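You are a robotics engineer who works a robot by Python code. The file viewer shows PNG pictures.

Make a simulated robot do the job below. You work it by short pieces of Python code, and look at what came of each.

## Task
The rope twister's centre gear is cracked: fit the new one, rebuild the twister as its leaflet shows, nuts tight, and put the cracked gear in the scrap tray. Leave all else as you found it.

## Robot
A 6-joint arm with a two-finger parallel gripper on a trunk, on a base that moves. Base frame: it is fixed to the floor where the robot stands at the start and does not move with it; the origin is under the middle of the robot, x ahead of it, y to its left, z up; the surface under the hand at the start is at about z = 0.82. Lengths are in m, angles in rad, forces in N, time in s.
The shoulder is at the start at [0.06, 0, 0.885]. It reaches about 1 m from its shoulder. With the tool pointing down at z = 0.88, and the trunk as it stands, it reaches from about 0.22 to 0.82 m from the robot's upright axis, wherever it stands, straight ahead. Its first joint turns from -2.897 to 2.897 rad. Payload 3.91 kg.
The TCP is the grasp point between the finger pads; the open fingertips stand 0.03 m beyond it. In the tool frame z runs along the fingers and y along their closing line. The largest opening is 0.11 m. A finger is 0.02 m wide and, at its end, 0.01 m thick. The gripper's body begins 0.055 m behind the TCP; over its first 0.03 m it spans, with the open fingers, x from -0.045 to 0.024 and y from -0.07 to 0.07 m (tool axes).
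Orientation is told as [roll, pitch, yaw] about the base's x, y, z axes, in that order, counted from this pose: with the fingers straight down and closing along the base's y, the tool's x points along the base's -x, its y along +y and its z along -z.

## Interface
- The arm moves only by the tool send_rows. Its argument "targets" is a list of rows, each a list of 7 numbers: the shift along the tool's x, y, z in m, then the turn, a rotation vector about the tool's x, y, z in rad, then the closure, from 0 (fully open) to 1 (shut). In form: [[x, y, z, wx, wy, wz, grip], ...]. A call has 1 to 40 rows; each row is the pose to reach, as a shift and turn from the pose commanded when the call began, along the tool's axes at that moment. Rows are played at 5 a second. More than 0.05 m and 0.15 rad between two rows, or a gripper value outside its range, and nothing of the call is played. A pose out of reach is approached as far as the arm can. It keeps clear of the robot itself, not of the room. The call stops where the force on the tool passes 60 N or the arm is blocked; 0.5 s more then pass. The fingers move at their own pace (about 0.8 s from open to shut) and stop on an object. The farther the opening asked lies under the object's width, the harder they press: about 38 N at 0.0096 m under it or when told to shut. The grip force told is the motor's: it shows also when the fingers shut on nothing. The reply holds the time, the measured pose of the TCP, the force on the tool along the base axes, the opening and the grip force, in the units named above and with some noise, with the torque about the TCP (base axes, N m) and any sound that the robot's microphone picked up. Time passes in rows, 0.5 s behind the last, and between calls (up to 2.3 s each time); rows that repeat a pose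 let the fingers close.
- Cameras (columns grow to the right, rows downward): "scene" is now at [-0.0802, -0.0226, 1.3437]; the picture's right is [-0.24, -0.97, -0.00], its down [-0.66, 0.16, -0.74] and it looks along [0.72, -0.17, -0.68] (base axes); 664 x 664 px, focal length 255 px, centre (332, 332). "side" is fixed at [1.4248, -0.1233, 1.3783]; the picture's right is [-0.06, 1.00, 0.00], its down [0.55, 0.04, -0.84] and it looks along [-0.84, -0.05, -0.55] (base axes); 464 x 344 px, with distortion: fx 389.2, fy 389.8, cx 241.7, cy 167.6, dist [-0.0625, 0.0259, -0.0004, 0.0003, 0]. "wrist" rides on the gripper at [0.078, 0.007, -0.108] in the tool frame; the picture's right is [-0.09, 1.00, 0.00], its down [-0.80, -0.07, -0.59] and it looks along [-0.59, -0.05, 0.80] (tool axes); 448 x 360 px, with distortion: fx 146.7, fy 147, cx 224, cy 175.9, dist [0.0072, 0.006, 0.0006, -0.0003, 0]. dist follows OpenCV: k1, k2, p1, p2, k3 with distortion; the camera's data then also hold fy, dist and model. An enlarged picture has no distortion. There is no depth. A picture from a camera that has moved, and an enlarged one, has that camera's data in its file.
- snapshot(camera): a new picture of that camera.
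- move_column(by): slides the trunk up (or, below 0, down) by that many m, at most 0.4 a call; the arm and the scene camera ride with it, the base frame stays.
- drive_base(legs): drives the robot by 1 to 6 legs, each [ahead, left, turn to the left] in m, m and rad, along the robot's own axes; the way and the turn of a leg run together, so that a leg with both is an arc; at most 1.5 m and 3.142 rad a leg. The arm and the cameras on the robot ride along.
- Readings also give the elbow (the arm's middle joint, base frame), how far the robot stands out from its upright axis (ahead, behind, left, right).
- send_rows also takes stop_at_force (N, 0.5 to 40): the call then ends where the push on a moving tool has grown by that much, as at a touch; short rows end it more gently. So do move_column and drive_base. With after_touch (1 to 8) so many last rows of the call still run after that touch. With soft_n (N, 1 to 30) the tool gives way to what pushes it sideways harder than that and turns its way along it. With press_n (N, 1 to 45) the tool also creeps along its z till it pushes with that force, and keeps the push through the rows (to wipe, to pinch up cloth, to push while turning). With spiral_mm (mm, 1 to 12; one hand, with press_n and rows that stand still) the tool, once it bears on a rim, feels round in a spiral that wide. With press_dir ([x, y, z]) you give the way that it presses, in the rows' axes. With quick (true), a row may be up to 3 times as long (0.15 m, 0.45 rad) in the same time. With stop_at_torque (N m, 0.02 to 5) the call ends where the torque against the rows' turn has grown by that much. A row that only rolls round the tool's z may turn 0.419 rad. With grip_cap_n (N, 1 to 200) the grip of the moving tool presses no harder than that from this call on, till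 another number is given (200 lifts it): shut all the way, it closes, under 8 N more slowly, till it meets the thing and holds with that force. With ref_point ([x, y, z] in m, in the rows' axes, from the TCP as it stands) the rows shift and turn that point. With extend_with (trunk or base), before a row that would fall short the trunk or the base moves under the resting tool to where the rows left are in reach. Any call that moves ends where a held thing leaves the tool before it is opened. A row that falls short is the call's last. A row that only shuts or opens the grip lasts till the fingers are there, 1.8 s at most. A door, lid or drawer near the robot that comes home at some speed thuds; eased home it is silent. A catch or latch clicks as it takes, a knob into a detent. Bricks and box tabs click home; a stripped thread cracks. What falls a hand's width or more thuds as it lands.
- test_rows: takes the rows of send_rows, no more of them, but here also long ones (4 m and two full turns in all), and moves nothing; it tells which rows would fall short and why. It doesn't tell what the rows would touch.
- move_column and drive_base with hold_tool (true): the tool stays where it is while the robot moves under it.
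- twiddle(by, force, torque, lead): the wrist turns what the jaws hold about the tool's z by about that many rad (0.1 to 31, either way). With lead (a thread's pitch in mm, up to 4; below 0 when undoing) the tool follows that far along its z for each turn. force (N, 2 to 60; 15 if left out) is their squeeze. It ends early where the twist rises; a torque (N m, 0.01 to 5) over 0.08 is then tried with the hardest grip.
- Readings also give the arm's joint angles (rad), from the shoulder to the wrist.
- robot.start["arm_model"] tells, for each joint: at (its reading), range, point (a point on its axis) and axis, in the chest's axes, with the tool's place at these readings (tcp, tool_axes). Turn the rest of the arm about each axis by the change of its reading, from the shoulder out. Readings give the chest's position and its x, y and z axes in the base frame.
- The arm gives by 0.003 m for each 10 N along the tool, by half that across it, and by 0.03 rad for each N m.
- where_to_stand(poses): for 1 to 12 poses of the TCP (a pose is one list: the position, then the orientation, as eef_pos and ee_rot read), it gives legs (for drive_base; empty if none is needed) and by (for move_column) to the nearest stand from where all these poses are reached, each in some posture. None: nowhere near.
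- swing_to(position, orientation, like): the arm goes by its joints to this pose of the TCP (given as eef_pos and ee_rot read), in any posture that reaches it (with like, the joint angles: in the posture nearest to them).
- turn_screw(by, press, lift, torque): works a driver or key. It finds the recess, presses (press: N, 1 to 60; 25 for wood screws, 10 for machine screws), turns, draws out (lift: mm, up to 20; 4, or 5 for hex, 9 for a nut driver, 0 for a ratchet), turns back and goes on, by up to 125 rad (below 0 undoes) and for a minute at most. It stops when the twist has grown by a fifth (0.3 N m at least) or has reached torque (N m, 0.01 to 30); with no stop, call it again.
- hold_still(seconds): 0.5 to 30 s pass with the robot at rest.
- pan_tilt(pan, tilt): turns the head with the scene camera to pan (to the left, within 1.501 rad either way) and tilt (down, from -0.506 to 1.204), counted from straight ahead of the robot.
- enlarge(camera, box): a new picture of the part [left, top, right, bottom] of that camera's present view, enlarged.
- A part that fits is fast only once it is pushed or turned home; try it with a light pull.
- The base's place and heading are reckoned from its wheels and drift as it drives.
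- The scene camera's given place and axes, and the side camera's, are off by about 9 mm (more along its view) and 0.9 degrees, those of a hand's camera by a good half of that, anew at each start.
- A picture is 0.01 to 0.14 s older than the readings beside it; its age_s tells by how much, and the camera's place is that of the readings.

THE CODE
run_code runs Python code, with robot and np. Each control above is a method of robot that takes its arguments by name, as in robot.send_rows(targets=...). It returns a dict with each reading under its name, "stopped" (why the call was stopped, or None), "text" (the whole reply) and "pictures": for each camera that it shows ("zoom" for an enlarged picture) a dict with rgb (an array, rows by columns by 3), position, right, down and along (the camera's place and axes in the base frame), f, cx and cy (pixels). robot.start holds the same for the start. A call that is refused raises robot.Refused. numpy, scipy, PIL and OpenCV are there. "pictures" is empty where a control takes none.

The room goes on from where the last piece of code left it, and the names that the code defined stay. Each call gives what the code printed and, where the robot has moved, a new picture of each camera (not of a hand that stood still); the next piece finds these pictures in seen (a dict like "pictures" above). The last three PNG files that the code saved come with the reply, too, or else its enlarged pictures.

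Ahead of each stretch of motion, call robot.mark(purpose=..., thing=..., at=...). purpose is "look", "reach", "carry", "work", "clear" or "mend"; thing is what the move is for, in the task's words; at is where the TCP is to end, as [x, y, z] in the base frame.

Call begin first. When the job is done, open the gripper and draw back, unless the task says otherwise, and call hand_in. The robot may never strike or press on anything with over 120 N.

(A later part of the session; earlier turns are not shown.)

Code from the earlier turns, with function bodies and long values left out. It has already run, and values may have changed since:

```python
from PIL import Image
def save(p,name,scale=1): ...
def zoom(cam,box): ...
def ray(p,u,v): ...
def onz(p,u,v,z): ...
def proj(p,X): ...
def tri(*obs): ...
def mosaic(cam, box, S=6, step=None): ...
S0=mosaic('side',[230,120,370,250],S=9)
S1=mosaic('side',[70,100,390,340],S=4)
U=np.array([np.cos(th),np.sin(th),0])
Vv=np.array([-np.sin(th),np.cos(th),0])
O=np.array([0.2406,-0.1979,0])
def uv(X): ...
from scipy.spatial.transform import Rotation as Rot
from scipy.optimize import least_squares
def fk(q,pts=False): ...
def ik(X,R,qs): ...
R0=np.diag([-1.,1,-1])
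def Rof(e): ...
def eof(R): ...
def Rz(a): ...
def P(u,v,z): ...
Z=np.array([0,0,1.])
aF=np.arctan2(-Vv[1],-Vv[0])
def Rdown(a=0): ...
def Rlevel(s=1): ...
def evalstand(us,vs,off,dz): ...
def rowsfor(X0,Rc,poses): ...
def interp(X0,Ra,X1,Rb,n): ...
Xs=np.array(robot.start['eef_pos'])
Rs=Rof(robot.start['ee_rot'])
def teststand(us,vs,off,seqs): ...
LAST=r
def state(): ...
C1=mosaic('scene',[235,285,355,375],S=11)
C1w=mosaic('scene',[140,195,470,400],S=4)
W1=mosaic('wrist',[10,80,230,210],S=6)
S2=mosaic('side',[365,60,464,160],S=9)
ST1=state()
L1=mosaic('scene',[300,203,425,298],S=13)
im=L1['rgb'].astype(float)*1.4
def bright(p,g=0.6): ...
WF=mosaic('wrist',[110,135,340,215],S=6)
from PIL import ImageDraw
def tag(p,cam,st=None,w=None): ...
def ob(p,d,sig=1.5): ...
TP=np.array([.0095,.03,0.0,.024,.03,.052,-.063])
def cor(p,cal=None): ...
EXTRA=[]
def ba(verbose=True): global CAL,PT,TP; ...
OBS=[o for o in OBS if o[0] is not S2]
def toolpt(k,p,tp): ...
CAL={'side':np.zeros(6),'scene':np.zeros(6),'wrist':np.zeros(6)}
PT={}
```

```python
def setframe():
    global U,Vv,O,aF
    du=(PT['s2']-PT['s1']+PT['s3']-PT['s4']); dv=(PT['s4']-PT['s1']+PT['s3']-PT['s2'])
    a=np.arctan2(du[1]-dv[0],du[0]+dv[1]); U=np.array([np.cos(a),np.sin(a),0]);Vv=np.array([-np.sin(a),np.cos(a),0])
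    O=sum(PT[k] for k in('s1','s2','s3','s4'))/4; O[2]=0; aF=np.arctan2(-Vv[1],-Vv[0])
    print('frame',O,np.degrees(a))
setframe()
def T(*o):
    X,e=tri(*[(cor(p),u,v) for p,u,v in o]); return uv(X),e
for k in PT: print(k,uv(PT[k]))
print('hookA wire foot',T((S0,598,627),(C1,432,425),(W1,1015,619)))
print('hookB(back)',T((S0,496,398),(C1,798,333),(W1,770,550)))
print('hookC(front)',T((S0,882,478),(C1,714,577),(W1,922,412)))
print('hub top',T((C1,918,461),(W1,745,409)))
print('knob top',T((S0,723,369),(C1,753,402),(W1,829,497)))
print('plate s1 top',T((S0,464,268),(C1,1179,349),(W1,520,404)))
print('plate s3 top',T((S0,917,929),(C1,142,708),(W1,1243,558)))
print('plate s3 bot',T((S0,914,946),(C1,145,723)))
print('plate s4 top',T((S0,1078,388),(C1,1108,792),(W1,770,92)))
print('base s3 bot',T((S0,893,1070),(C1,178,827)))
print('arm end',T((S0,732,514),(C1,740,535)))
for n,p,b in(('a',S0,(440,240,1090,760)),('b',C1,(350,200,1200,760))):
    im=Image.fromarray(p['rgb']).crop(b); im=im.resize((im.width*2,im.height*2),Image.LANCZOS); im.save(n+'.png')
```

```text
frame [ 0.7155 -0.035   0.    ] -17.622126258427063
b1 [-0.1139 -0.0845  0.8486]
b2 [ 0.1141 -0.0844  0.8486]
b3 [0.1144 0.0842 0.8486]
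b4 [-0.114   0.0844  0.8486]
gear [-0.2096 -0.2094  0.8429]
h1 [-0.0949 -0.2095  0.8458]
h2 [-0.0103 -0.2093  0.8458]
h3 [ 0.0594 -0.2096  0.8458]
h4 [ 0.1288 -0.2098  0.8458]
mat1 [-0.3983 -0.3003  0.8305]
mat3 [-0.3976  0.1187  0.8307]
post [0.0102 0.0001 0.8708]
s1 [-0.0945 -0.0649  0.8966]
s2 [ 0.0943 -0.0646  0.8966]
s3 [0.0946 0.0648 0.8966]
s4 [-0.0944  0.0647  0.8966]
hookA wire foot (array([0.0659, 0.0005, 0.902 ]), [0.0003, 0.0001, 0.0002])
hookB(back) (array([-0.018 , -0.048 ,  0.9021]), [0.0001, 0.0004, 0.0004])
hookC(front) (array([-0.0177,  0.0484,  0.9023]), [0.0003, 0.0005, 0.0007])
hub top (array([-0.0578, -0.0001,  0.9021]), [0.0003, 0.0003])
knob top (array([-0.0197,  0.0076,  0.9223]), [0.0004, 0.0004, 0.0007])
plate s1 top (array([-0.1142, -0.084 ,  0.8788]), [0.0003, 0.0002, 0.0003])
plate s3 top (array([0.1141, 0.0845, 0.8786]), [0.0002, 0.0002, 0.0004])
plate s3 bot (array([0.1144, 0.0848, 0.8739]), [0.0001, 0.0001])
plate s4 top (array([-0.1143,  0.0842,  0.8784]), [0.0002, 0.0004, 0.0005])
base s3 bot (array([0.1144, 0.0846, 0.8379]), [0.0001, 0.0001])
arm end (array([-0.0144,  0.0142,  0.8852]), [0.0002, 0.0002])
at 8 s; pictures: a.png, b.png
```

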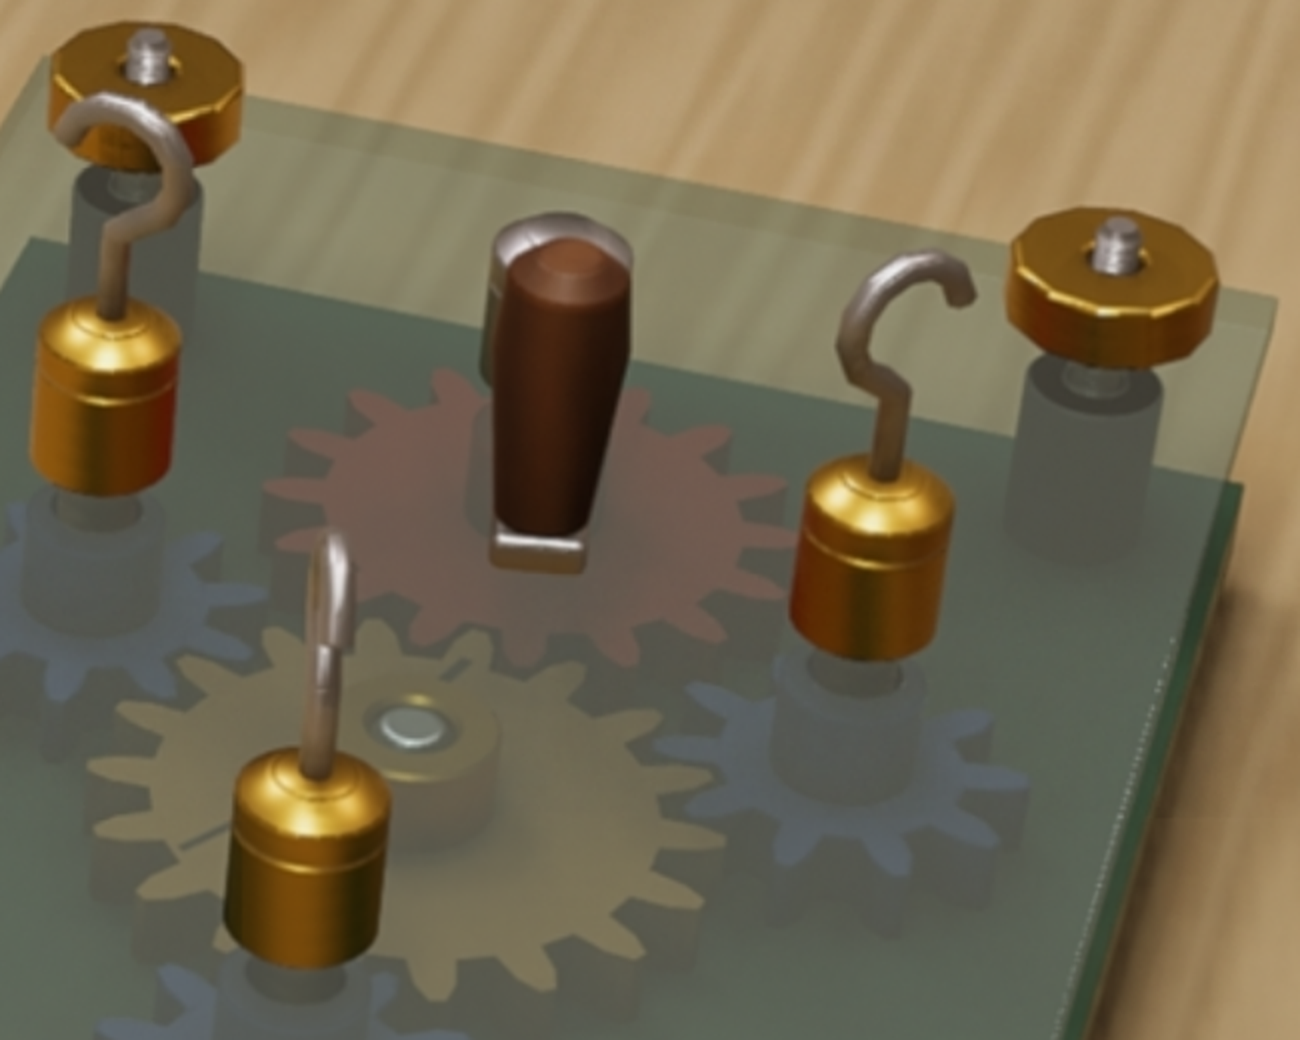

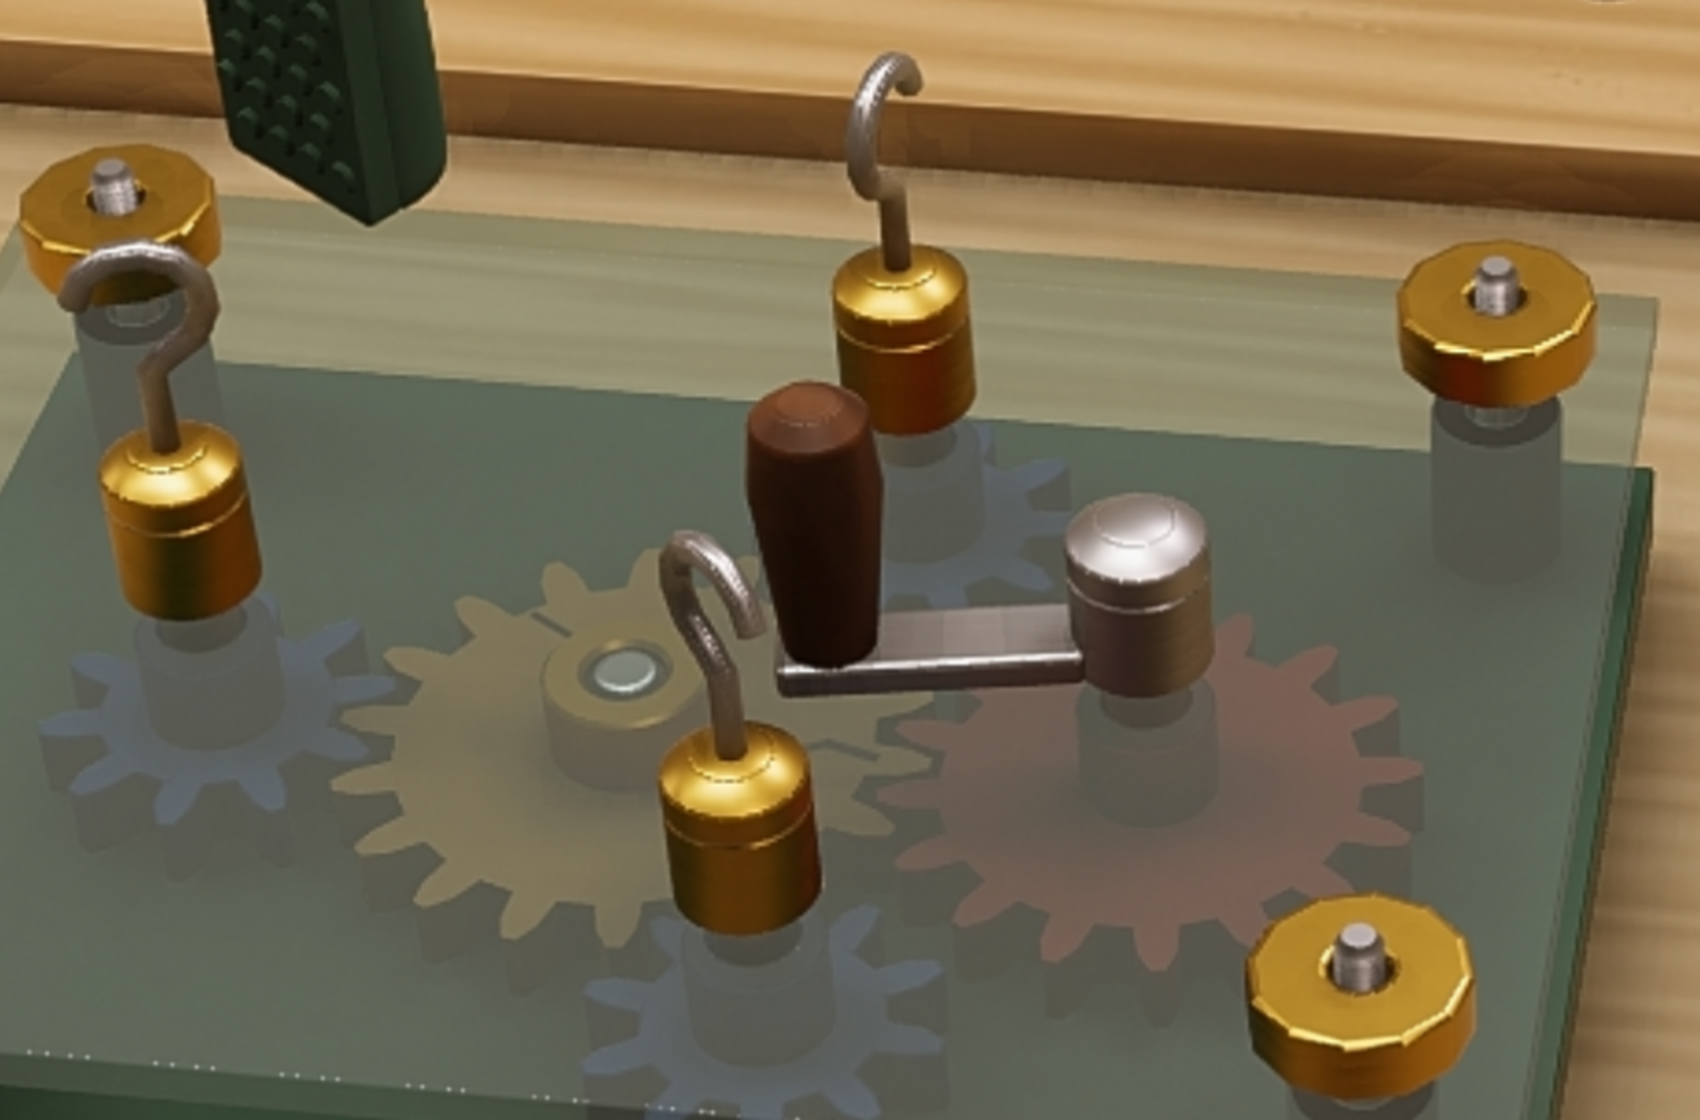

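```python
def G(w): return float(np.clip(1-w/0.11,0,1))
CMD=[*state(),0.0]
LOG=[]
def note(r,quiet=False):
    global LAST
    LAST=r; X,R=state(); LOG.append({k:v for k,v in r.items() if k!='pictures'})
    if not quiet:
        extra=[l for l in r['text'].split('\n') if not l.startswith(('time_s','eef_pos','ee_rot','force:','torque:','width','grasp_force','joint angles','elbow','trunk travel','robot x','stands out','chest','head pan'))]
        F=np.array(r['force']);Tq=np.array(r['torque']);B=np.array([U,Vv,Z])
        e=eof(R); 
        print(f"t{r['time_s']} uv{uv(X)} a={np.degrees((e[2]-aF+np.pi)%(2*np.pi)-np.pi):.1f} zax{np.round(B@R[:,2],3)} F{np.round(B@F,1)} T{np.round(B@Tq,2)} w={r['width']} g={r['grasp_force']} q={r['joint angles']} stop={r['stopped']}",extra)
    return r
def plan(X0,Ra,g0,wps,acc=0.5,wmax=0.65):
    # wps: (X,R,g,vmax,blend)
    pts=[X0]+[w[0] for w in wps]; Rs_=[Ra]+[w[1] for w in wps]; gs=[g0]+[w[2] for w in wps]
    n=len(wps); N=60; S=np.linspace(0,n,n*N+1)
    L=[max(np.linalg.norm(pts[i+1]-pts[i]),1e-9) for i in range(n)]
    def lin(s):
        i=min(int(s),n-1);t=s-i
        rv=Rot.from_matrix(Rs_[i+1]@Rs_[i].T).as_rotvec()
        return pts[i]+(pts[i+1]-pts[i])*t,Rot.from_rotvec(rv*t).as_matrix()@Rs_[i],gs[i]+(gs[i+1]-gs[i])*t,wps[i][3]
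    D=[list(lin(s)) for s in S]
    for i in range(1,n):
        b=wps[i-1][4] if len(wps[i-1])>4 else 0
        if b<=0: continue
        ta=min(b/L[i-1],.5 if i>1 else 1);tb=min(b/L[i],.5 if i<n-1 else 1)
        A=lin(i-ta)[0];B=pts[i];C=lin(min(i+tb,n))[0]
        for j,s in enumerate(S):
            if i-ta<s<i+tb:
                t=.5*(s-i+ta)/ta if s<i else .5+.5*(s-i)/tb
                D[j][0]=(1-t)**2*A+2*t*(1-t)*B+t*t*C
    ds=np.array([max(np.linalg.norm(D[j+1][0]-D[j][0]),1e-7) for j in range(len(S)-1)])
    dr=np.array([np.linalg.norm(Rot.from_matrix(D[j+1][1]@D[j][1].T).as_rotvec()) for j in range(len(S)-1)])
    de=np.maximum(ds,dr*0.3); vm=de/np.maximum(ds/np.array([d[3] for d in D[:-1]]),dr/wmax)
    v=np.r_[0,np.minimum(vm[1:],vm[:-1]),0]
    for j in range(len(de)): v[j+1]=min(v[j+1],np.sqrt(v[j]**2+2*acc*de[j]))
    for j in range(len(de))[::-1]: v[j]=min(v[j],np.sqrt(v[j+1]**2+2*acc*de[j]))
    t=np.r_[0,np.cumsum(2*de/(v[1:]+v[:-1]))]
    m=max(1,int(np.ceil(t[-1]/0.2))); out=[]
    for tk in np.arange(1,m+1)*t[-1]/m:
        j=min(np.searchsorted(t,tk)-1,len(de)-1);a=np.clip((tk-t[j])/(t[j+1]-t[j]),0,1)
        rv=Rot.from_matrix(D[j+1][1]@D[j][1].T).as_rotvec()
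        out.append((D[j][0]+(D[j+1][0]-D[j][0])*a,Rot.from_rotvec(rv*a).as_matrix()@D[j][1],float(np.clip(D[j][2]+(D[j+1][2]-D[j][2])*a,0,1))))
    return out
def send(poses,base='meas',test=False,**kw):
    global CMD
    X0,Rc=state() if base=='meas' else CMD[:2]
    rows=rowsfor(X0,Rc,poses)
    if test: print(len(rows),robot.test_rows(targets=rows)['text']); return
    r=note(robot.send_rows(targets=rows,**kw))
    CMD=[poses[-1][0],poses[-1][1],poses[-1][2]]
    if r['stopped'] or any(k in kw for k in('press_n','soft_n')): CMD[:2]=state()
    return r
def go(wps,base='meas',tail=(),hold=0,**kw):
    X0,Rc=state() if base=='meas' else CMD[:2]
    poses=plan(X0,Rc,CMD[2],wps)
    for g in tail: poses.append((poses[-1][0],poses[-1][1],g))
    poses+=[poses[-1]]*hold
    return send(poses,base,**kw)
def mark(purpose,thing,X): robot.mark(purpose=purpose,thing=thing,at=[round(float(x),4) for x in X])
rad=np.radians
aC=rad(101.3)
mark('reach','crank',P(-.058,0,.914))
go([(P(-.058,0,1.0),Rdown(aC),G(.04),.2,.04),(P(-.058,0,.955),Rdown(aC),G(.04),.12)])
def shot(cam,pts,S,m=25):
    base=robot.snapshot(camera=cam)['pictures'][cam]; tag(base,cam)
    px=np.array([proj(cor(base),X) for X in pts]); h,w=base['rgb'].shape[:2]
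    box=[max(0,px[:,0].min()-m),max(0,px[:,1].min()-m),min(w,px[:,0].max()+m),min(h,px[:,1].max()+m)]
    return tag(mosaic(cam,[int(b) for b in box],S=S),cam)
def draw(p,pts=(),curves=(),name='a.png',g=0.8,crop=None,scale=1):
    im=Image.fromarray(bright(p,g)); c=cor(p); ox=oy=0
    if crop is not None: im=im.crop(crop); ox,oy=crop[:2]
    if scale!=1: im=im.resize((int(im.width*scale),int(im.height*scale)),Image.LANCZOS)
    d=ImageDraw.Draw(im); tf=lambda q:(np.array(q)-[ox,oy]+.5)*scale-.5
    for X in pts:
        u,v=tf(proj(c,X)); d.line([u-4,v,u+4,v],fill=(255,0,0)); d.line([u,v-4,u,v+4],fill=(255,0,0))
    for C in curves:
        for X in C:
            u,v=tf(proj(c,X)); d.ellipse([u-.7,v-.7,u+.7,v+.7],fill=(0,255,255))
    im.save(name)
def circ(X,r,n=36,R=np.eye(3)): return [X+r*(np.cos(a)*R[:,0]+np.sin(a)*R[:,1]) for a in np.linspace(0,2*np.pi,n,endpoint=False)]
def fingers(p): return [toolpt(k,p,TP) for k in('F++','F+-','F-+','F--')]
W2=tag(mosaic('wrist',[110,60,340,215],S=6),'wrist')
draw(W2,list(PT.values())+fingers(W2),name='a.png')
for k in PT: print(k,proj(cor(W2),PT[k]))
print([proj(cor(W2),x) for x in fingers(W2)])
```

```text
t10.9 uv[-0.0575 -0.0002  0.9548] a=101.2 zax[ 0.  0. -1.] F[-0.4  0.1 -0.6] T[-0.01  0.02  0.  ] w=0.0406 g=0.2 q=[0.979, 0.499, 0.0, 1.286, 0.002, 1.354, -1.765] stop=None ["joints allow a turn about the tool's z of: [4.712, -1.222]"]
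b1 [324.3709 151.3397]
b2 [408.9215 879.2517]
b3 [862.0205 910.7688]
b4 [1090.497   243.1756]
gear [-633.274  -729.2728]
h1 [-242.9109  181.0977]
h2 [-84.257  533.1879]
h3 [  3.2092 730.2068]
h4 [ 68.3575 876.7902]
mat1 [-10461.2217 -15195.6195]
mat3 [ 3538.9504 -5496.6462]
post [664.7538 709.4837]
s1 [362.429  312.1077]
s2 [430.3313 958.287 ]
s3 [841.2585 984.6614]
s4 [1046.6221  387.8688]
[array([804.0771, 542.7269]), array([573.7035, 561.8281]), array([805.006 , 629.9695]), array([589.3085, 646.7679])]
at 11 s; pictures: scene, wrist, side, a.png
```

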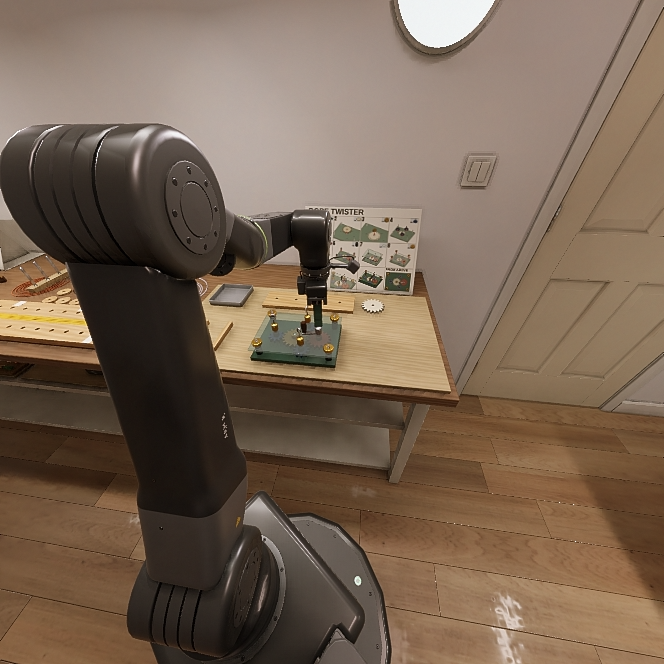

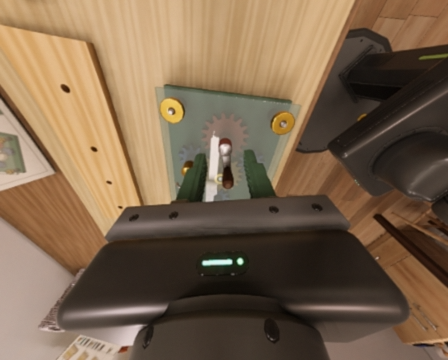

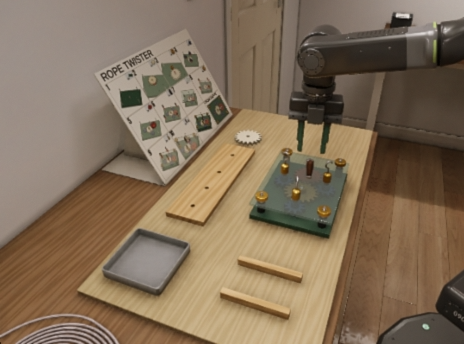

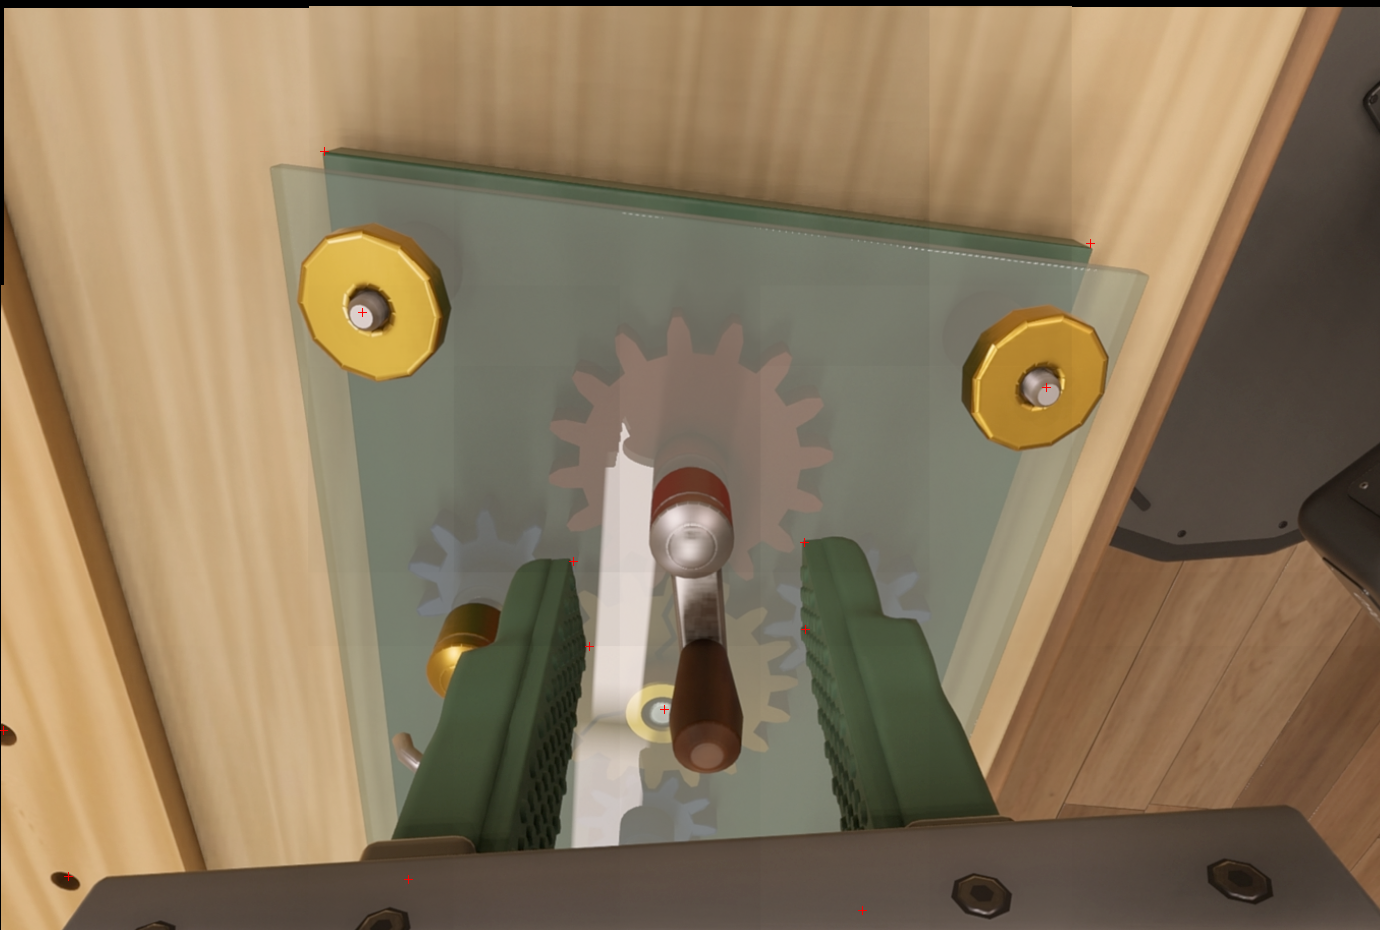

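```python
ob(W2,dict(s1=(361,317),s4=(1048,393),b1=(323,153),b4=(1092,249),post=(663,712),h4=(65,881),hub=(691,547),knob=(706,756)),1.2)
ob(W2,{'F++':(803,541),'F+-':(571,559),'K1+':(982,896),'K2+':(1240,881)},2)
ob(C1,dict(hub=(918,461),knob=(753,402)),2); ob(W1,dict(hub=(745,409),knob=(829,497)),2); ob(S0,dict(knob=(723,369)),2)
X,R=state()
S3=shot('side',[X+Z*.08,X-Z*.07],10,30); C3=shot('scene',[X+Z*.08,X-Z*.07],12,25)
ks=['F++','F+-','F-+','F--','K1+','K2+','K1-','K2-','K1+b','K2+b','K1-b','K2-b']
ba(False)
draw(S3,[toolpt(k,S3,TP) for k in ks]+list(PT.values()),name='a.png',g=.6); draw(C3,[toolpt(k,C3,TP) for k in ks]+list(PT.values()),name='b.png',g=.6)
for k in ks: print(k,proj(cor(S3),toolpt(k,S3,TP)).round(),proj(cor(C3),toolpt(k,C3,TP)).round())
for k in ['s1','s4','hub','knob']: print(k,proj(cor(S3),PT[k]).round(),proj(cor(C3),PT[k]).round())
```

```text
rms 0.5856379227399209
F++ [415. 739.] [385. 806.]
F+- [230. 723.] [378. 691.]
F-+ [414. 782.] [298. 810.]
F-- [226. 765.] [296. 695.]
K1+ [483. 337.] [440. 441.]
K2+ [581. 344.] [445. 499.]
K1- [249. 320.] [428. 312.]
K2- [155. 313.] [424. 263.]
K1+b [484. 432.] [201. 451.]
K2+b [586. 439.] [200. 509.]
K1-b [239. 413.] [204. 321.]
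K2-b [140. 405.] [205. 272.]
s1 [ 81. 728.] [537. 688.]
s4 [620. 831.] [ 462. 1054.]
hub [311. 836.] [340. 826.]
knob [314. 850.] [158. 762.]
at 11 s; pictures: a.png, b.png
```

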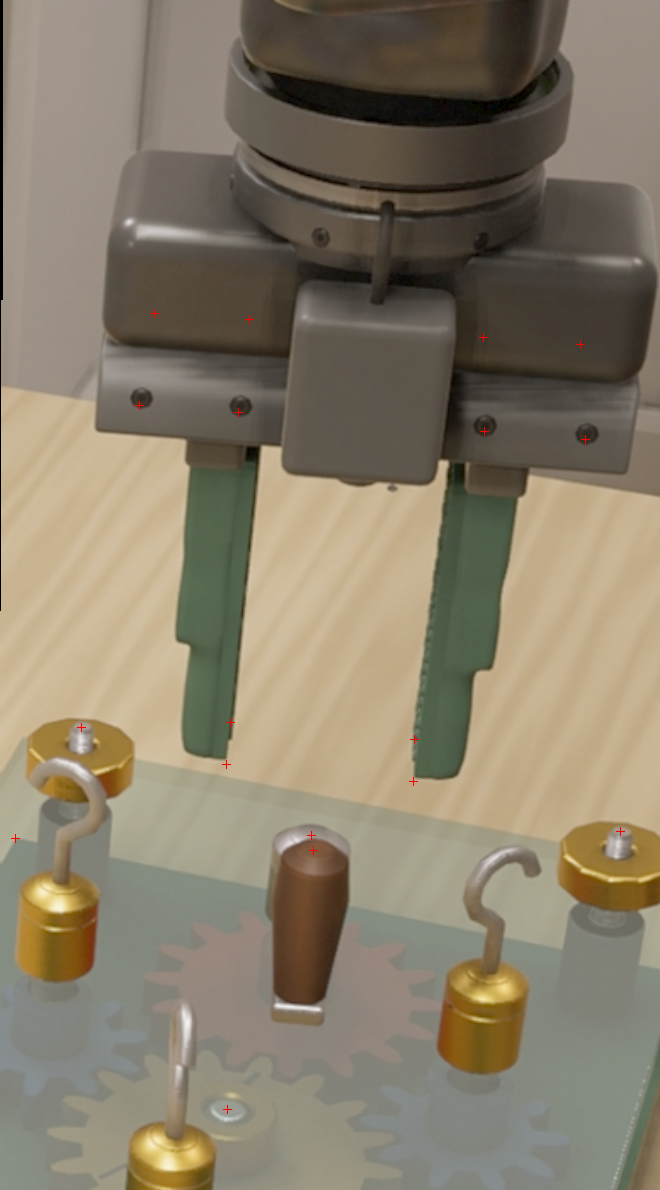

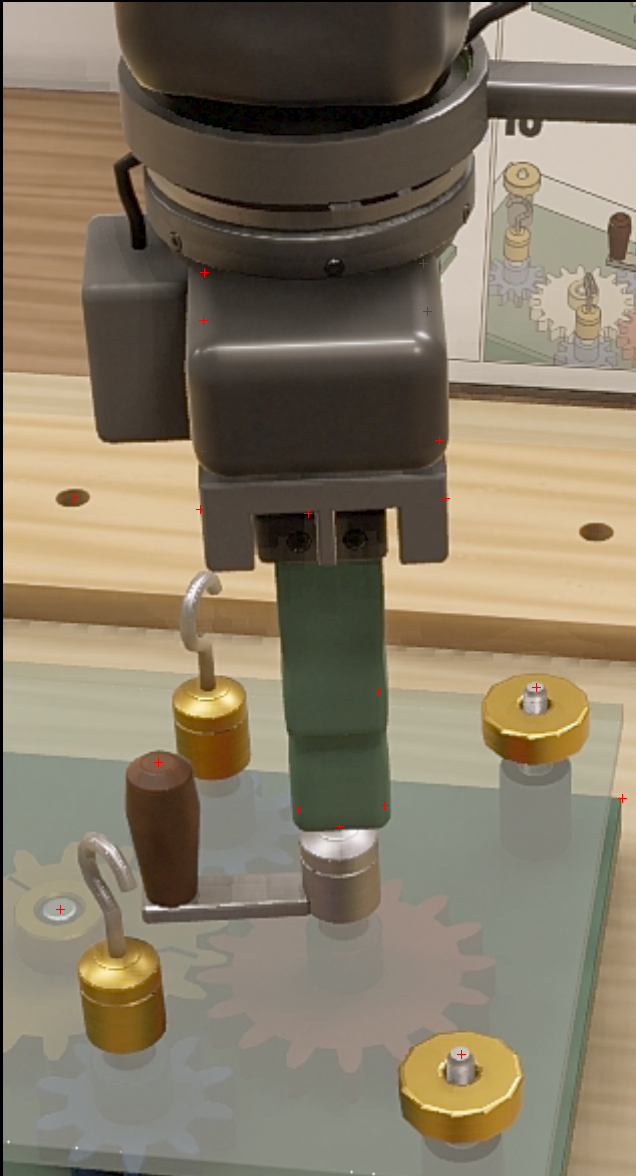

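```python
ob(S3,{'K2-b':(141,398),'K1-b':(240,406),'K1+b':(485,425),'K2+b':(587,433)},1.0)
ob(S3,{'F--':(227,758),'F-+':(414,777)},2)
ob(C3,dict(s1=(536,687),s4=(461,1054),post=(59,909),h1=(596,531),h2=(73,497)),1.5)
ba(); setframe()
for k in PT: print(k,uv(PT[k]))
print(uv(state()[0]))
draw(C3,[toolpt(k,C3,TP) for k in ks]+list(PT.values()),curves=[circ(P(*uv(PT['hub'])[:2],z),.008) for z in(.882,.898)],name='b.png',g=.6)
```

```text
rms 11.875147178647666
  res wrist K2+ (1240, 431) [6.8983 1.3029]
  res wrist K2+ (1240, 881) [-4.1213  0.1784]
  res wrist knob (829, 497) [-0.3596  4.29  ]
  res scene h2 (73, 497) [232.7518  14.507 ]
{'side': array([-0.0007,  0.0017,  0.0015,  0.0012, -0.0082,  0.0064]), 'scene': array([ 0.0003, -0.0134, -0.0095,  0.0014, -0.0087,  0.0024]), 'wrist': array([ 0.0041, -0.0014, -0.0041, -0.0034,  0.0072, -0.0054])} [ 0.0092  0.03    0.0004  0.0227  0.0251  0.0458 -0.0638]
b1 [ 0.5827 -0.0815  0.8483] [0.0003 0.0004 0.0006]
b2 [ 0.8007 -0.1497  0.8484] [0.0007 0.0005 0.0006]
b3 [0.8512 0.0111 0.8484] [0.0004 0.0005 0.0006]
b4 [0.6336 0.08   0.8485] [0.0004 0.0003 0.0006]
gear [ 0.4547 -0.1718  0.8424] [0.0008 0.0008 0.0009]
h1 [ 0.5643 -0.206   0.8457] [0.0005 0.0005 0.0007]
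h2 [ 0.6454 -0.2317  0.8458] [0.0006 0.0006 0.0007]
h3 [ 0.7111 -0.2524  0.8456] [0.0006 0.0006 0.0007]
h4 [ 0.7772 -0.2741  0.8458] [0.0006 0.0006 0.0007]
hub [ 0.662  -0.0178  0.9021] [0.0003 0.0003 0.0008]
knob [ 0.7009 -0.0223  0.9227] [0.0003 0.0003 0.0006]
mat1 [ 0.2476 -0.2017  0.8295] [0.0015 0.0014 0.0013]
mat3 [0.3735 0.1975 0.8305] [0.0012 0.0011 0.0012]
post [ 0.7267 -0.0381  0.8705] [0.0003 0.0003 0.0006]
s1 [ 0.6074 -0.0686  0.8963] [0.0003 0.0003 0.0006]
s2 [ 0.7876 -0.1249  0.8964] [0.0004 0.0005 0.0006]
s3 [ 0.8264 -0.0016  0.8965] [0.0004 0.0004 0.0006]
s4 [0.6463 0.0552 0.8965] [0.0003 0.0003 0.0006]
frame [ 0.7169 -0.035   0.    ] -17.432785505269898
b1 [-0.1141 -0.0846  0.8483]
b2 [ 0.1143 -0.0844  0.8484]
b3 [0.1143 0.0842 0.8484]
b4 [-0.1139  0.0847  0.8485]
gear [-0.2092 -0.2091  0.8424]
h1 [-0.0944 -0.2089  0.8457]
h2 [-0.0093 -0.2091  0.8458]
h3 [ 0.0596 -0.2092  0.8456]
h4 [ 0.1291 -0.2101  0.8458]
mat1 [-0.3978 -0.2997  0.8295]
mat3 [-0.3973  0.1189  0.8305]
post [ 0.0103 -0.      0.8705]
s1 [-0.0944 -0.0649  0.8963]
s2 [ 0.0943 -0.0646  0.8964]
s3 [0.0944 0.0647 0.8965]
s4 [-0.0944  0.0649  0.8965]
hub [-0.0576 -0.      0.9021]
knob [-0.019   0.0073  0.9227]
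[-0.0588 -0.0005  0.9548]
at 11 s; pictures: b.png
```

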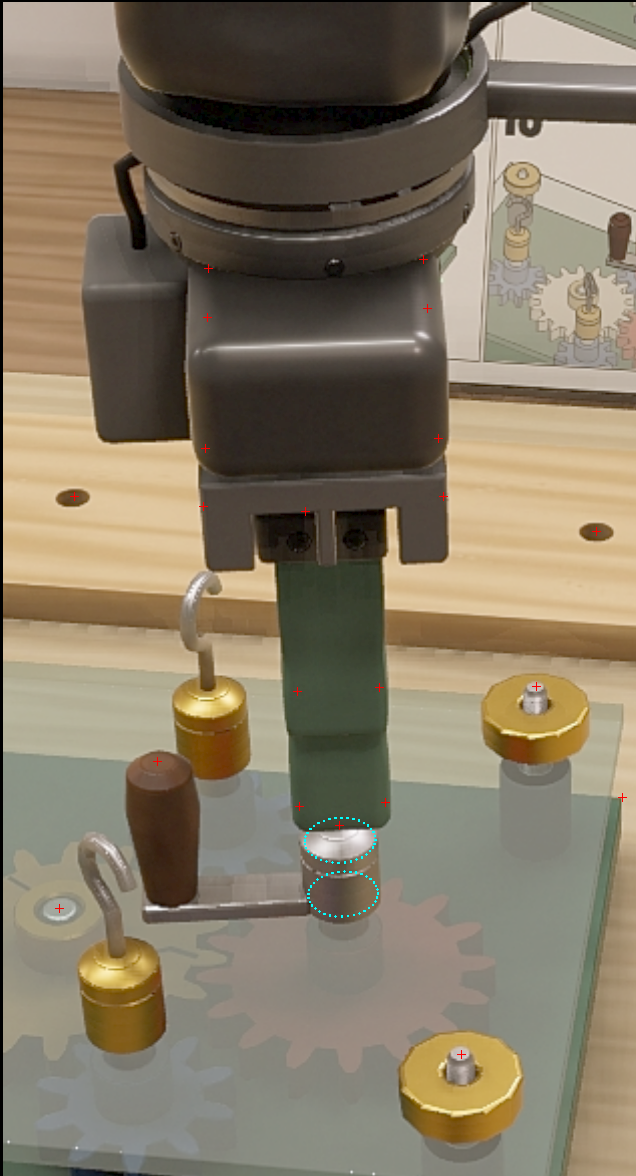

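```python
OBS=[(p,'h3' if (p is C3 and k=='h2') else k,u,v,s) for p,k,u,v,s in OBS]
rs=[robot.snapshot(camera='wrist') for i in range(6)]
print([k for k in rs[0]])
for r in rs:
    p=r['pictures']['wrist']; print(r.get('eef_pos'),r.get('ee_rot'),r.get('force'),p['position'],p['along'],r.get('time_s'))
for p in (W1,WF,W2):
    X,R=p['st']; print(R.T@(p['position']-X),R.T@p['right'],R.T@p['along'])
p=robot.start['pictures']['wrist'];print(Rs.T@(p['position']-Xs),Rs.T@p['right'],Rs.T@p['along'])
print(LAST['eef_pos'],LAST['ee_rot'])
```

```text
['stopped', 'text', 'taken', 'pictures']
None None None [ 0.5846 -0.0026  1.0636] [ 0.5841 -0.1197 -0.8028] None
None None None [ 0.5846 -0.0026  1.0636] [ 0.5841 -0.1197 -0.8028] None
None None None [ 0.5846 -0.0026  1.0636] [ 0.5841 -0.1197 -0.8028] None
None None None [ 0.5846 -0.0026  1.0636] [ 0.5841 -0.1197 -0.8028] None
None None None [ 0.5846 -0.0026  1.0636] [ 0.5841 -0.1197 -0.8028] None
None None None [ 0.5846 -0.0026  1.0636] [ 0.5841 -0.1197 -0.8028] None
[ 0.0754  0.0066 -0.1077] [-0.0861  0.9963  0.001 ] [-0.5906 -0.0519  0.8053]
[ 0.0754  0.0066 -0.1077] [-0.0861  0.9963  0.001 ] [-0.5906 -0.0519  0.8053]
[ 0.0773  0.0066 -0.1088] [-0.0909  0.9959 -0.0007] [-0.5938 -0.0537  0.8028]
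[ 0.0777  0.0063 -0.1081] [-0.0887  0.996  -0.0002] [-0.5929 -0.0527  0.8036]
[0.6607, -0.0178, 0.9548] [0.0, 0.0, -0.112]
at 11 s; pictures: none, as the robot has not moved
```

```python
pw=robot.start['pictures']['wrist']
def Rcam(p):
    M=np.array([p['right'],p['down'],p['along']]).T; a,_,b=np.linalg.svd(M); return a@b
RTC=R0.T@Rcam(pw); PTC=R0.T@(pw['position']-Xs)
def posefrom(p):
    R=Rcam(p)@RTC.T; return np.array(p['position'])-R@PTC,R
def campose(): return posefrom(robot.snapshot(camera='wrist')['pictures']['wrist'])
def tag(p,cam,st=None,w=None):
    p['cam']=cam; p['st']=st or (posefrom(p) if cam=='wrist' else campose()); p['w']=w if w is not None else LAST['width']; return p
st1=posefrom(W1); st2=posefrom(W2)
print(st1[0]-ST1[0],eof(st1[1])-eof(ST1[1]),st2[0]-state()[0],eof(st2[1])-eof(state()[1]))
for p in(S0,S1,S2,C1,C1w,W1,WF): p['st']=st1
for p in(W2,S3,C3): p['st']=st2
ba(); setframe()
for k in PT: print(k,uv(PT[k]))
print(uv(st2[0]))
```

```text
[ 0.0016 -0.0012 -0.0007] [-0.0009  0.0021  0.0026] [0.0005 0.0001 0.0008] [ 0.0004 -0.0023 -0.0021]
rms 0.4466472891050387
  res wrist b1 (572, 375) [-0.4655 -3.1762]
{'side': array([-0.0035, -0.0001, -0.0029, -0.0002, -0.0049,  0.0023]), 'scene': array([ 0.004 , -0.0159, -0.0127, -0.0011, -0.0069, -0.0017]), 'wrist': array([ 0.0027, -0.0007, -0.0031, -0.0017,  0.005 , -0.0018])} [ 0.0092  0.03    0.0003  0.0229  0.025   0.0455 -0.0631]
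b1 [ 0.5841 -0.0806  0.8497] [0.0003 0.0003 0.0006]
b2 [ 0.8002 -0.1495  0.8497] [0.0007 0.0005 0.0006]
b3 [0.8512 0.01   0.8496] [0.0004 0.0005 0.0006]
b4 [0.6352 0.0792 0.8498] [0.0004 0.0003 0.0006]
gear [ 0.4565 -0.17    0.8447] [0.0008 0.0007 0.0009]
h1 [ 0.565  -0.2047  0.8474] [0.0005 0.0005 0.0007]
h2 [ 0.6449 -0.23    0.8474] [0.0005 0.0006 0.0007]
h3 [ 0.711  -0.2513  0.8474] [0.0005 0.0006 0.0007]
h4 [ 0.7766 -0.2727  0.8475] [0.0005 0.0005 0.0007]
hub [ 0.6629 -0.0177  0.903 ] [0.0003 0.0003 0.0008]
knob [ 0.7015 -0.0223  0.9233] [0.0003 0.0002 0.0006]
mat1 [ 0.2505 -0.1989  0.8325] [0.0014 0.0014 0.0012]
mat3 [0.3773 0.1973 0.8325] [0.0012 0.0011 0.0013]
post [ 0.7272 -0.0383  0.8716] [0.0003 0.0003 0.0006]
s1 [ 0.6086 -0.068   0.8974] [0.0003 0.0003 0.0006]
s2 [ 0.7874 -0.1248  0.8974] [0.0004 0.0005 0.0006]
s3 [ 0.8266 -0.0024  0.8974] [0.0004 0.0004 0.0006]
s4 [0.6476 0.0547 0.8974] [0.0003 0.0003 0.0006]
frame [ 0.7176 -0.0351  0.    ] -17.67295033607462
b1 [-0.1133 -0.0839  0.8497]
b2 [ 0.1135 -0.0839  0.8497]
b3 [0.1136 0.0836 0.8496]
b4 [-0.1132  0.0839  0.8498]
gear [-0.2078 -0.2078  0.8447]
h1 [-0.0939 -0.2079  0.8474]
h2 [-0.0101 -0.2077  0.8474]
h3 [ 0.0594 -0.208   0.8474]
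h4 [ 0.1283 -0.2084  0.8475]
mat1 [-0.3953 -0.2978  0.8325]
mat3 [-0.3948  0.1181  0.8325]
post [ 0.0101 -0.0001  0.8716]
s1 [-0.0939 -0.0644  0.8974]
s2 [ 0.0938 -0.0642  0.8974]
s3 [0.0939 0.0643 0.8974]
s4 [-0.0939  0.0643  0.8974]
hub [-0.0574 -0.      0.903 ]
knob [-0.0191  0.0073  0.9233]
[-0.059  -0.0005  0.9556]
at 11 s; pictures: none, as the robot has not moved
```

```python
for src in (LAST['pictures'],seen,{'wrist':robot.snapshot(camera='wrist')['pictures']['wrist'],'scene':robot.snapshot(camera='scene')['pictures']['scene']}):
    for k,p in src.items():
        if k!='side': print(k,p['position'],p['right'],p['along'],p['age_s'])
print('C1',C1['position'],C1['right'],C1['along']); print('C3',C3['position'],C3['right'],C3['along'])
z=zoom('wrist',[200,100,260,160]); print(z['position'],z['right'],z['along'])
print(LAST['text'])
print(S0['position'],S2['position'],S3['position'])
```

```text
scene [0.7143 0.5285 1.3476] [-0.9843  0.1767 -0.0007] [-0.1344 -0.7512 -0.6462] 0.12
wrist [ 0.5846 -0.0026  1.0636] [0.2016 0.9795 0.0007] [ 0.5841 -0.1197 -0.8028] 0.129
wrist [ 0.5846 -0.0026  1.0636] [0.2016 0.9795 0.0007] [ 0.5841 -0.1197 -0.8028] 0.129
scene [0.7143 0.5285 1.3476] [-0.9843  0.1767 -0.0007] [-0.1344 -0.7512 -0.6462] 0.12
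C1 [0.7149 0.5297 1.3476] [-0.9843  0.1766 -0.0004] [-0.1346 -0.7518 -0.6455]
C3 [0.7143 0.5285 1.3476] [-0.9843  0.1767 -0.0007] [-0.1344 -0.7512 -0.6462]
[ 0.5846 -0.0026  1.0636] [0.2016 0.9795 0.0007] [ 0.5841 -0.1197 -0.8028]
time_s: 10.9
eef_pos: [0.6607, -0.0178, 0.9548]
ee_rot: [0.0, 0.0, -0.112]
force: [-0.4, 0.2, -0.6]
torque: [0.0, 0.02, 0.0]
width: 0.0406
grasp_force: 0.2
joint angles: [0.979, 0.499, 0.0, 1.286, 0.002, 1.354, -1.765]
elbow: [0.8262, 0.2897, 1.2862]
joints allow a turn about the tool's z of: [4.712, -1.222]
trunk travel left (down, up): [-0.3, 0.24]
robot x, y, heading: [0.8355, 0.489, -0.901]
stands out: [0.392, 0.28, 0.28, 0.53]
chest position: [0.8367, 0.4893, 0.8844]
chest axes: [[0.6227, -0.7824, -0.0003], [0.7824, 0.6227, 0.0014], [-0.0009, -0.0011, 1.0]]
head pan, tilt: [-0.85, 0.702]
[ 1.4248 -0.1233  1.3783] [ 1.4248 -0.1233  1.3783] [ 1.4248 -0.1233  1.3783]
at 11 s; pictures: 246_zoom.png
```

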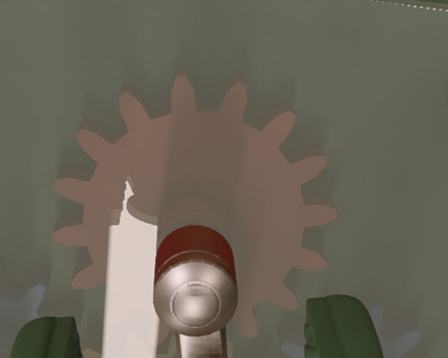

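```python
def tie(p,st):
    p['st']=st
    if p['cam']=='wrist':
        p.setdefault('orig',{k:p[k] for k in('position','right','down','along')})
        p['position']=st[0]+st[1]@PTC; M=st[1]@RTC; p['right'],p['down'],p['along']=M.T
ST2=state()
for p in(S0,S1,S2,C1,C1w,W1,WF): tie(p,ST1)
for p in(W2,S3,C3): tie(p,ST2)
ba(); setframe()
for k in PT: print(k,uv(PT[k]))
print(uv(ST2[0]))
for L in (robot.start,)+tuple(LOG):
    X,R=fk(L['joint angles']); Cx=np.array(L['chest axes']).T; print(np.array(L['chest position'])+Cx@X,L['eef_pos'],eof(Cx@R),L['ee_rot'])
print(st2[0],eof(st2[1]))
```

```text
rms 0.5291977457477686
{'side': array([-0.0006,  0.0023,  0.0005,  0.0025, -0.0075,  0.0077]), 'scene': array([-0.0004, -0.0134, -0.0095,  0.0015, -0.0088,  0.004 ]), 'wrist': array([ 0.0031, -0.0015, -0.0042, -0.0052,  0.0061, -0.0081])} [ 0.0092  0.03    0.0006  0.0227  0.0251  0.0458 -0.0637]
b1 [ 0.5833 -0.0813  0.8486] [0.0003 0.0003 0.0006]
b2 [ 0.8012 -0.1492  0.8486] [0.0007 0.0005 0.0006]
b3 [0.8514 0.0114 0.8486] [0.0004 0.0005 0.0006]
b4 [0.6336 0.08   0.8487] [0.0004 0.0003 0.0006]
gear [ 0.4551 -0.1717  0.8424] [0.0008 0.0008 0.0009]
h1 [ 0.5647 -0.206   0.8456] [0.0005 0.0005 0.0007]
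h2 [ 0.6452 -0.231   0.8456] [0.0005 0.0006 0.0007]
h3 [ 0.7119 -0.2522  0.8456] [0.0005 0.0006 0.0007]
h4 [ 0.7783 -0.2727  0.8456] [0.0005 0.0005 0.0007]
hub [ 0.6621 -0.0175  0.9023] [0.0003 0.0003 0.0008]
knob [ 0.701  -0.0219  0.9227] [0.0003 0.0003 0.0006]
mat1 [ 0.2485 -0.2018  0.8298] [0.0014 0.0014 0.0013]
mat3 [0.3736 0.1973 0.831 ] [0.0012 0.0011 0.0013]
post [ 0.7269 -0.0377  0.8706] [0.0003 0.0003 0.0006]
s1 [ 0.6079 -0.0684  0.8965] [0.0003 0.0003 0.0006]
s2 [ 0.7879 -0.1246  0.8966] [0.0004 0.0005 0.0006]
s3 [ 0.8266 -0.0013  0.8966] [0.0004 0.0004 0.0006]
s4 [0.6463 0.0552 0.8966] [0.0003 0.0003 0.0006]
frame [ 0.7172 -0.0348  0.    ] -17.357671787964694
b1 [-0.1139 -0.0843  0.8486]
b2 [ 0.1144 -0.0841  0.8486]
b3 [0.1143 0.0841 0.8486]
b4 [-0.114   0.0846  0.8487]
gear [-0.2093 -0.2088  0.8424]
h1 [-0.0944 -0.2089  0.8456]
h2 [-0.0102 -0.2088  0.8456]
h3 [ 0.0598 -0.2091  0.8456]
h4 [ 0.1293 -0.2089  0.8456]
mat1 [-0.3975 -0.2993  0.8298]
mat3 [-0.3972  0.119   0.831 ]
post [0.0101 0.0001 0.8706]
s1 [-0.0943 -0.0647  0.8965]
s2 [ 0.0943 -0.0646  0.8966]
s3 [0.0945 0.0646 0.8966]
s4 [-0.0945  0.0647  0.8966]
hub [-0.0577  0.      0.9023]
knob [-0.0193  0.0074  0.9227]
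[-0.059  -0.0007  0.9548]
[ 0.2481 -0.259   1.0772] [0.2487, -0.2589, 1.0769] [0.0004 0.0004 0.0001] [0.0, 0.001, 0.0]
[ 0.6606 -0.0179  0.9549] [0.6607, -0.0178, 0.9548] [-0.0019 -0.0018 -0.1129] [0.0, 0.0, -0.112]
[ 0.6612 -0.0177  0.9556] [ 0.0004 -0.0023 -0.1141]
at 11 s; pictures: none, as the robot has not moved
```

```python
hub=np.array([.6622,-.0177,.9135])
go([(hub,Rdown(aC),G(.030),.08)],tail=[1.0],hold=2)
X,R=state()
Cq=shot('scene',[X+Z*.0,X-Z*.05],12,22); Sq=shot('side',[X+Z*.0,X-Z*.05],10,30)
def cat(ims,name):
    ims=[bright(i,.8) if isinstance(i,dict) else i for i in ims]; H=max(i.shape[0] for i in ims)
    save(np.hstack([np.pad(i,((0,H-i.shape[0]),(0,4),(0,0))) for i in ims]),name)
cat([Cq,Sq],'a.png')
```

```text
t13.2 uv[-0.0571 -0.0002  0.913 ] a=101.3 zax[-0.004  0.003 -1.   ] F[ 0.4 -0.7 -0.8] T[-0.03 -0.02  0.  ] w=0.0169 g=36.9 q=[0.972, 0.536, 0.0, 1.358, -0.005, 1.25, -1.763] stop=None ['mean force: [-0.28, -0.59, 0.07]', "joints allow a turn about the tool's z of: [4.712, -1.222]"]
at 13 s; pictures: scene, wrist, side, a.png
```

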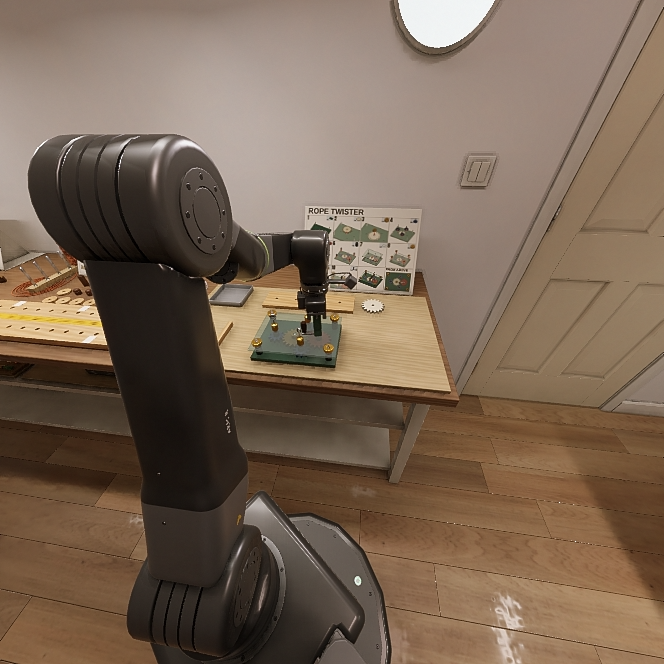

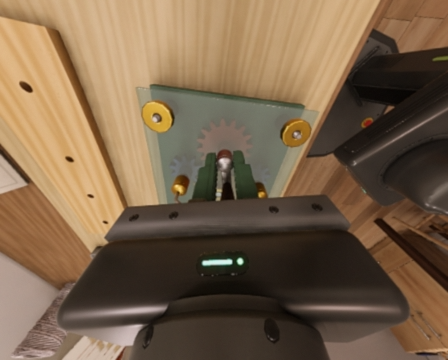

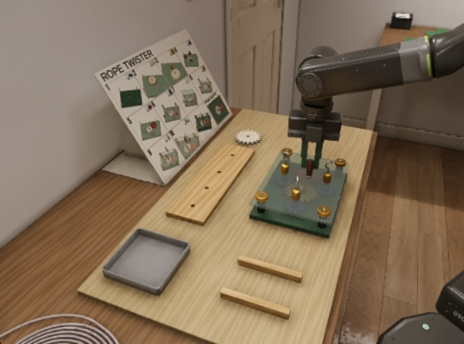

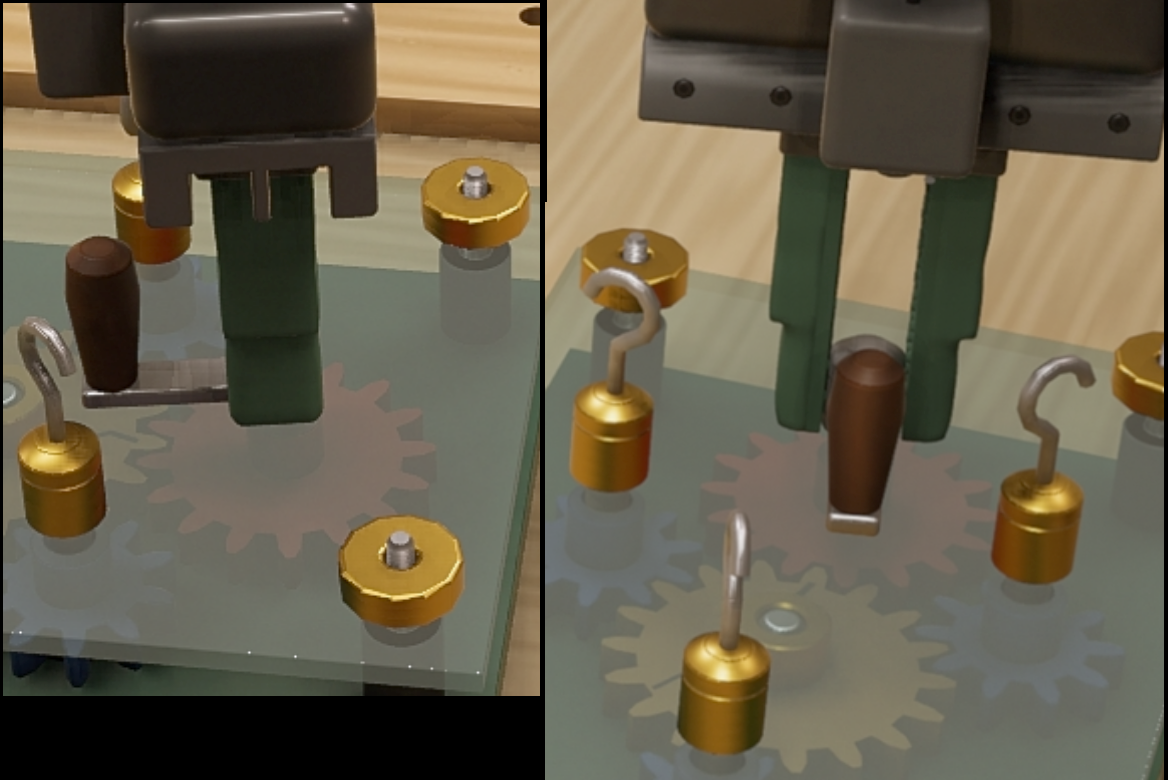

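```python
GR={}
GR['crank']=(state(),list(CMD))
Wq=tag(mosaic('wrist',[130,75,330,205],S=6),'wrist'); tie(Wq,state())
mark('work','crank',CMD[0]+Z*.03)
go([(CMD[0]+Z*.03,CMD[1],1.0,.025)],base='cmd',stop_at_force=25)
def peek(name='a.png',lo=.06,hi=0.0,m=22):
    X,R=state(); pts=[X-R[:,2]*hi,X+R[:,2]*lo]
    a=shot('scene',pts,12,m); b=shot('side',pts,10,m+8); cat([a,b],name); return a,b
Cq,Sq=peek(lo=.07)
```

```text
t15.1 uv[-0.058   0.0011  0.9436] a=101.3 zax[-0.005  0.005 -1.   ] F[-0.4 -0.4 -0.2] T[ 0.   -0.01 -0.01] w=0.0169 g=37.9 q=[0.97, 0.506, 0.0, 1.311, -0.007, 1.326, -1.763] stop=None ["joints allow a turn about the tool's z of: [4.712, -1.222]", 'heard: pop']
at 15 s; pictures: scene, wrist, side, a.png
```

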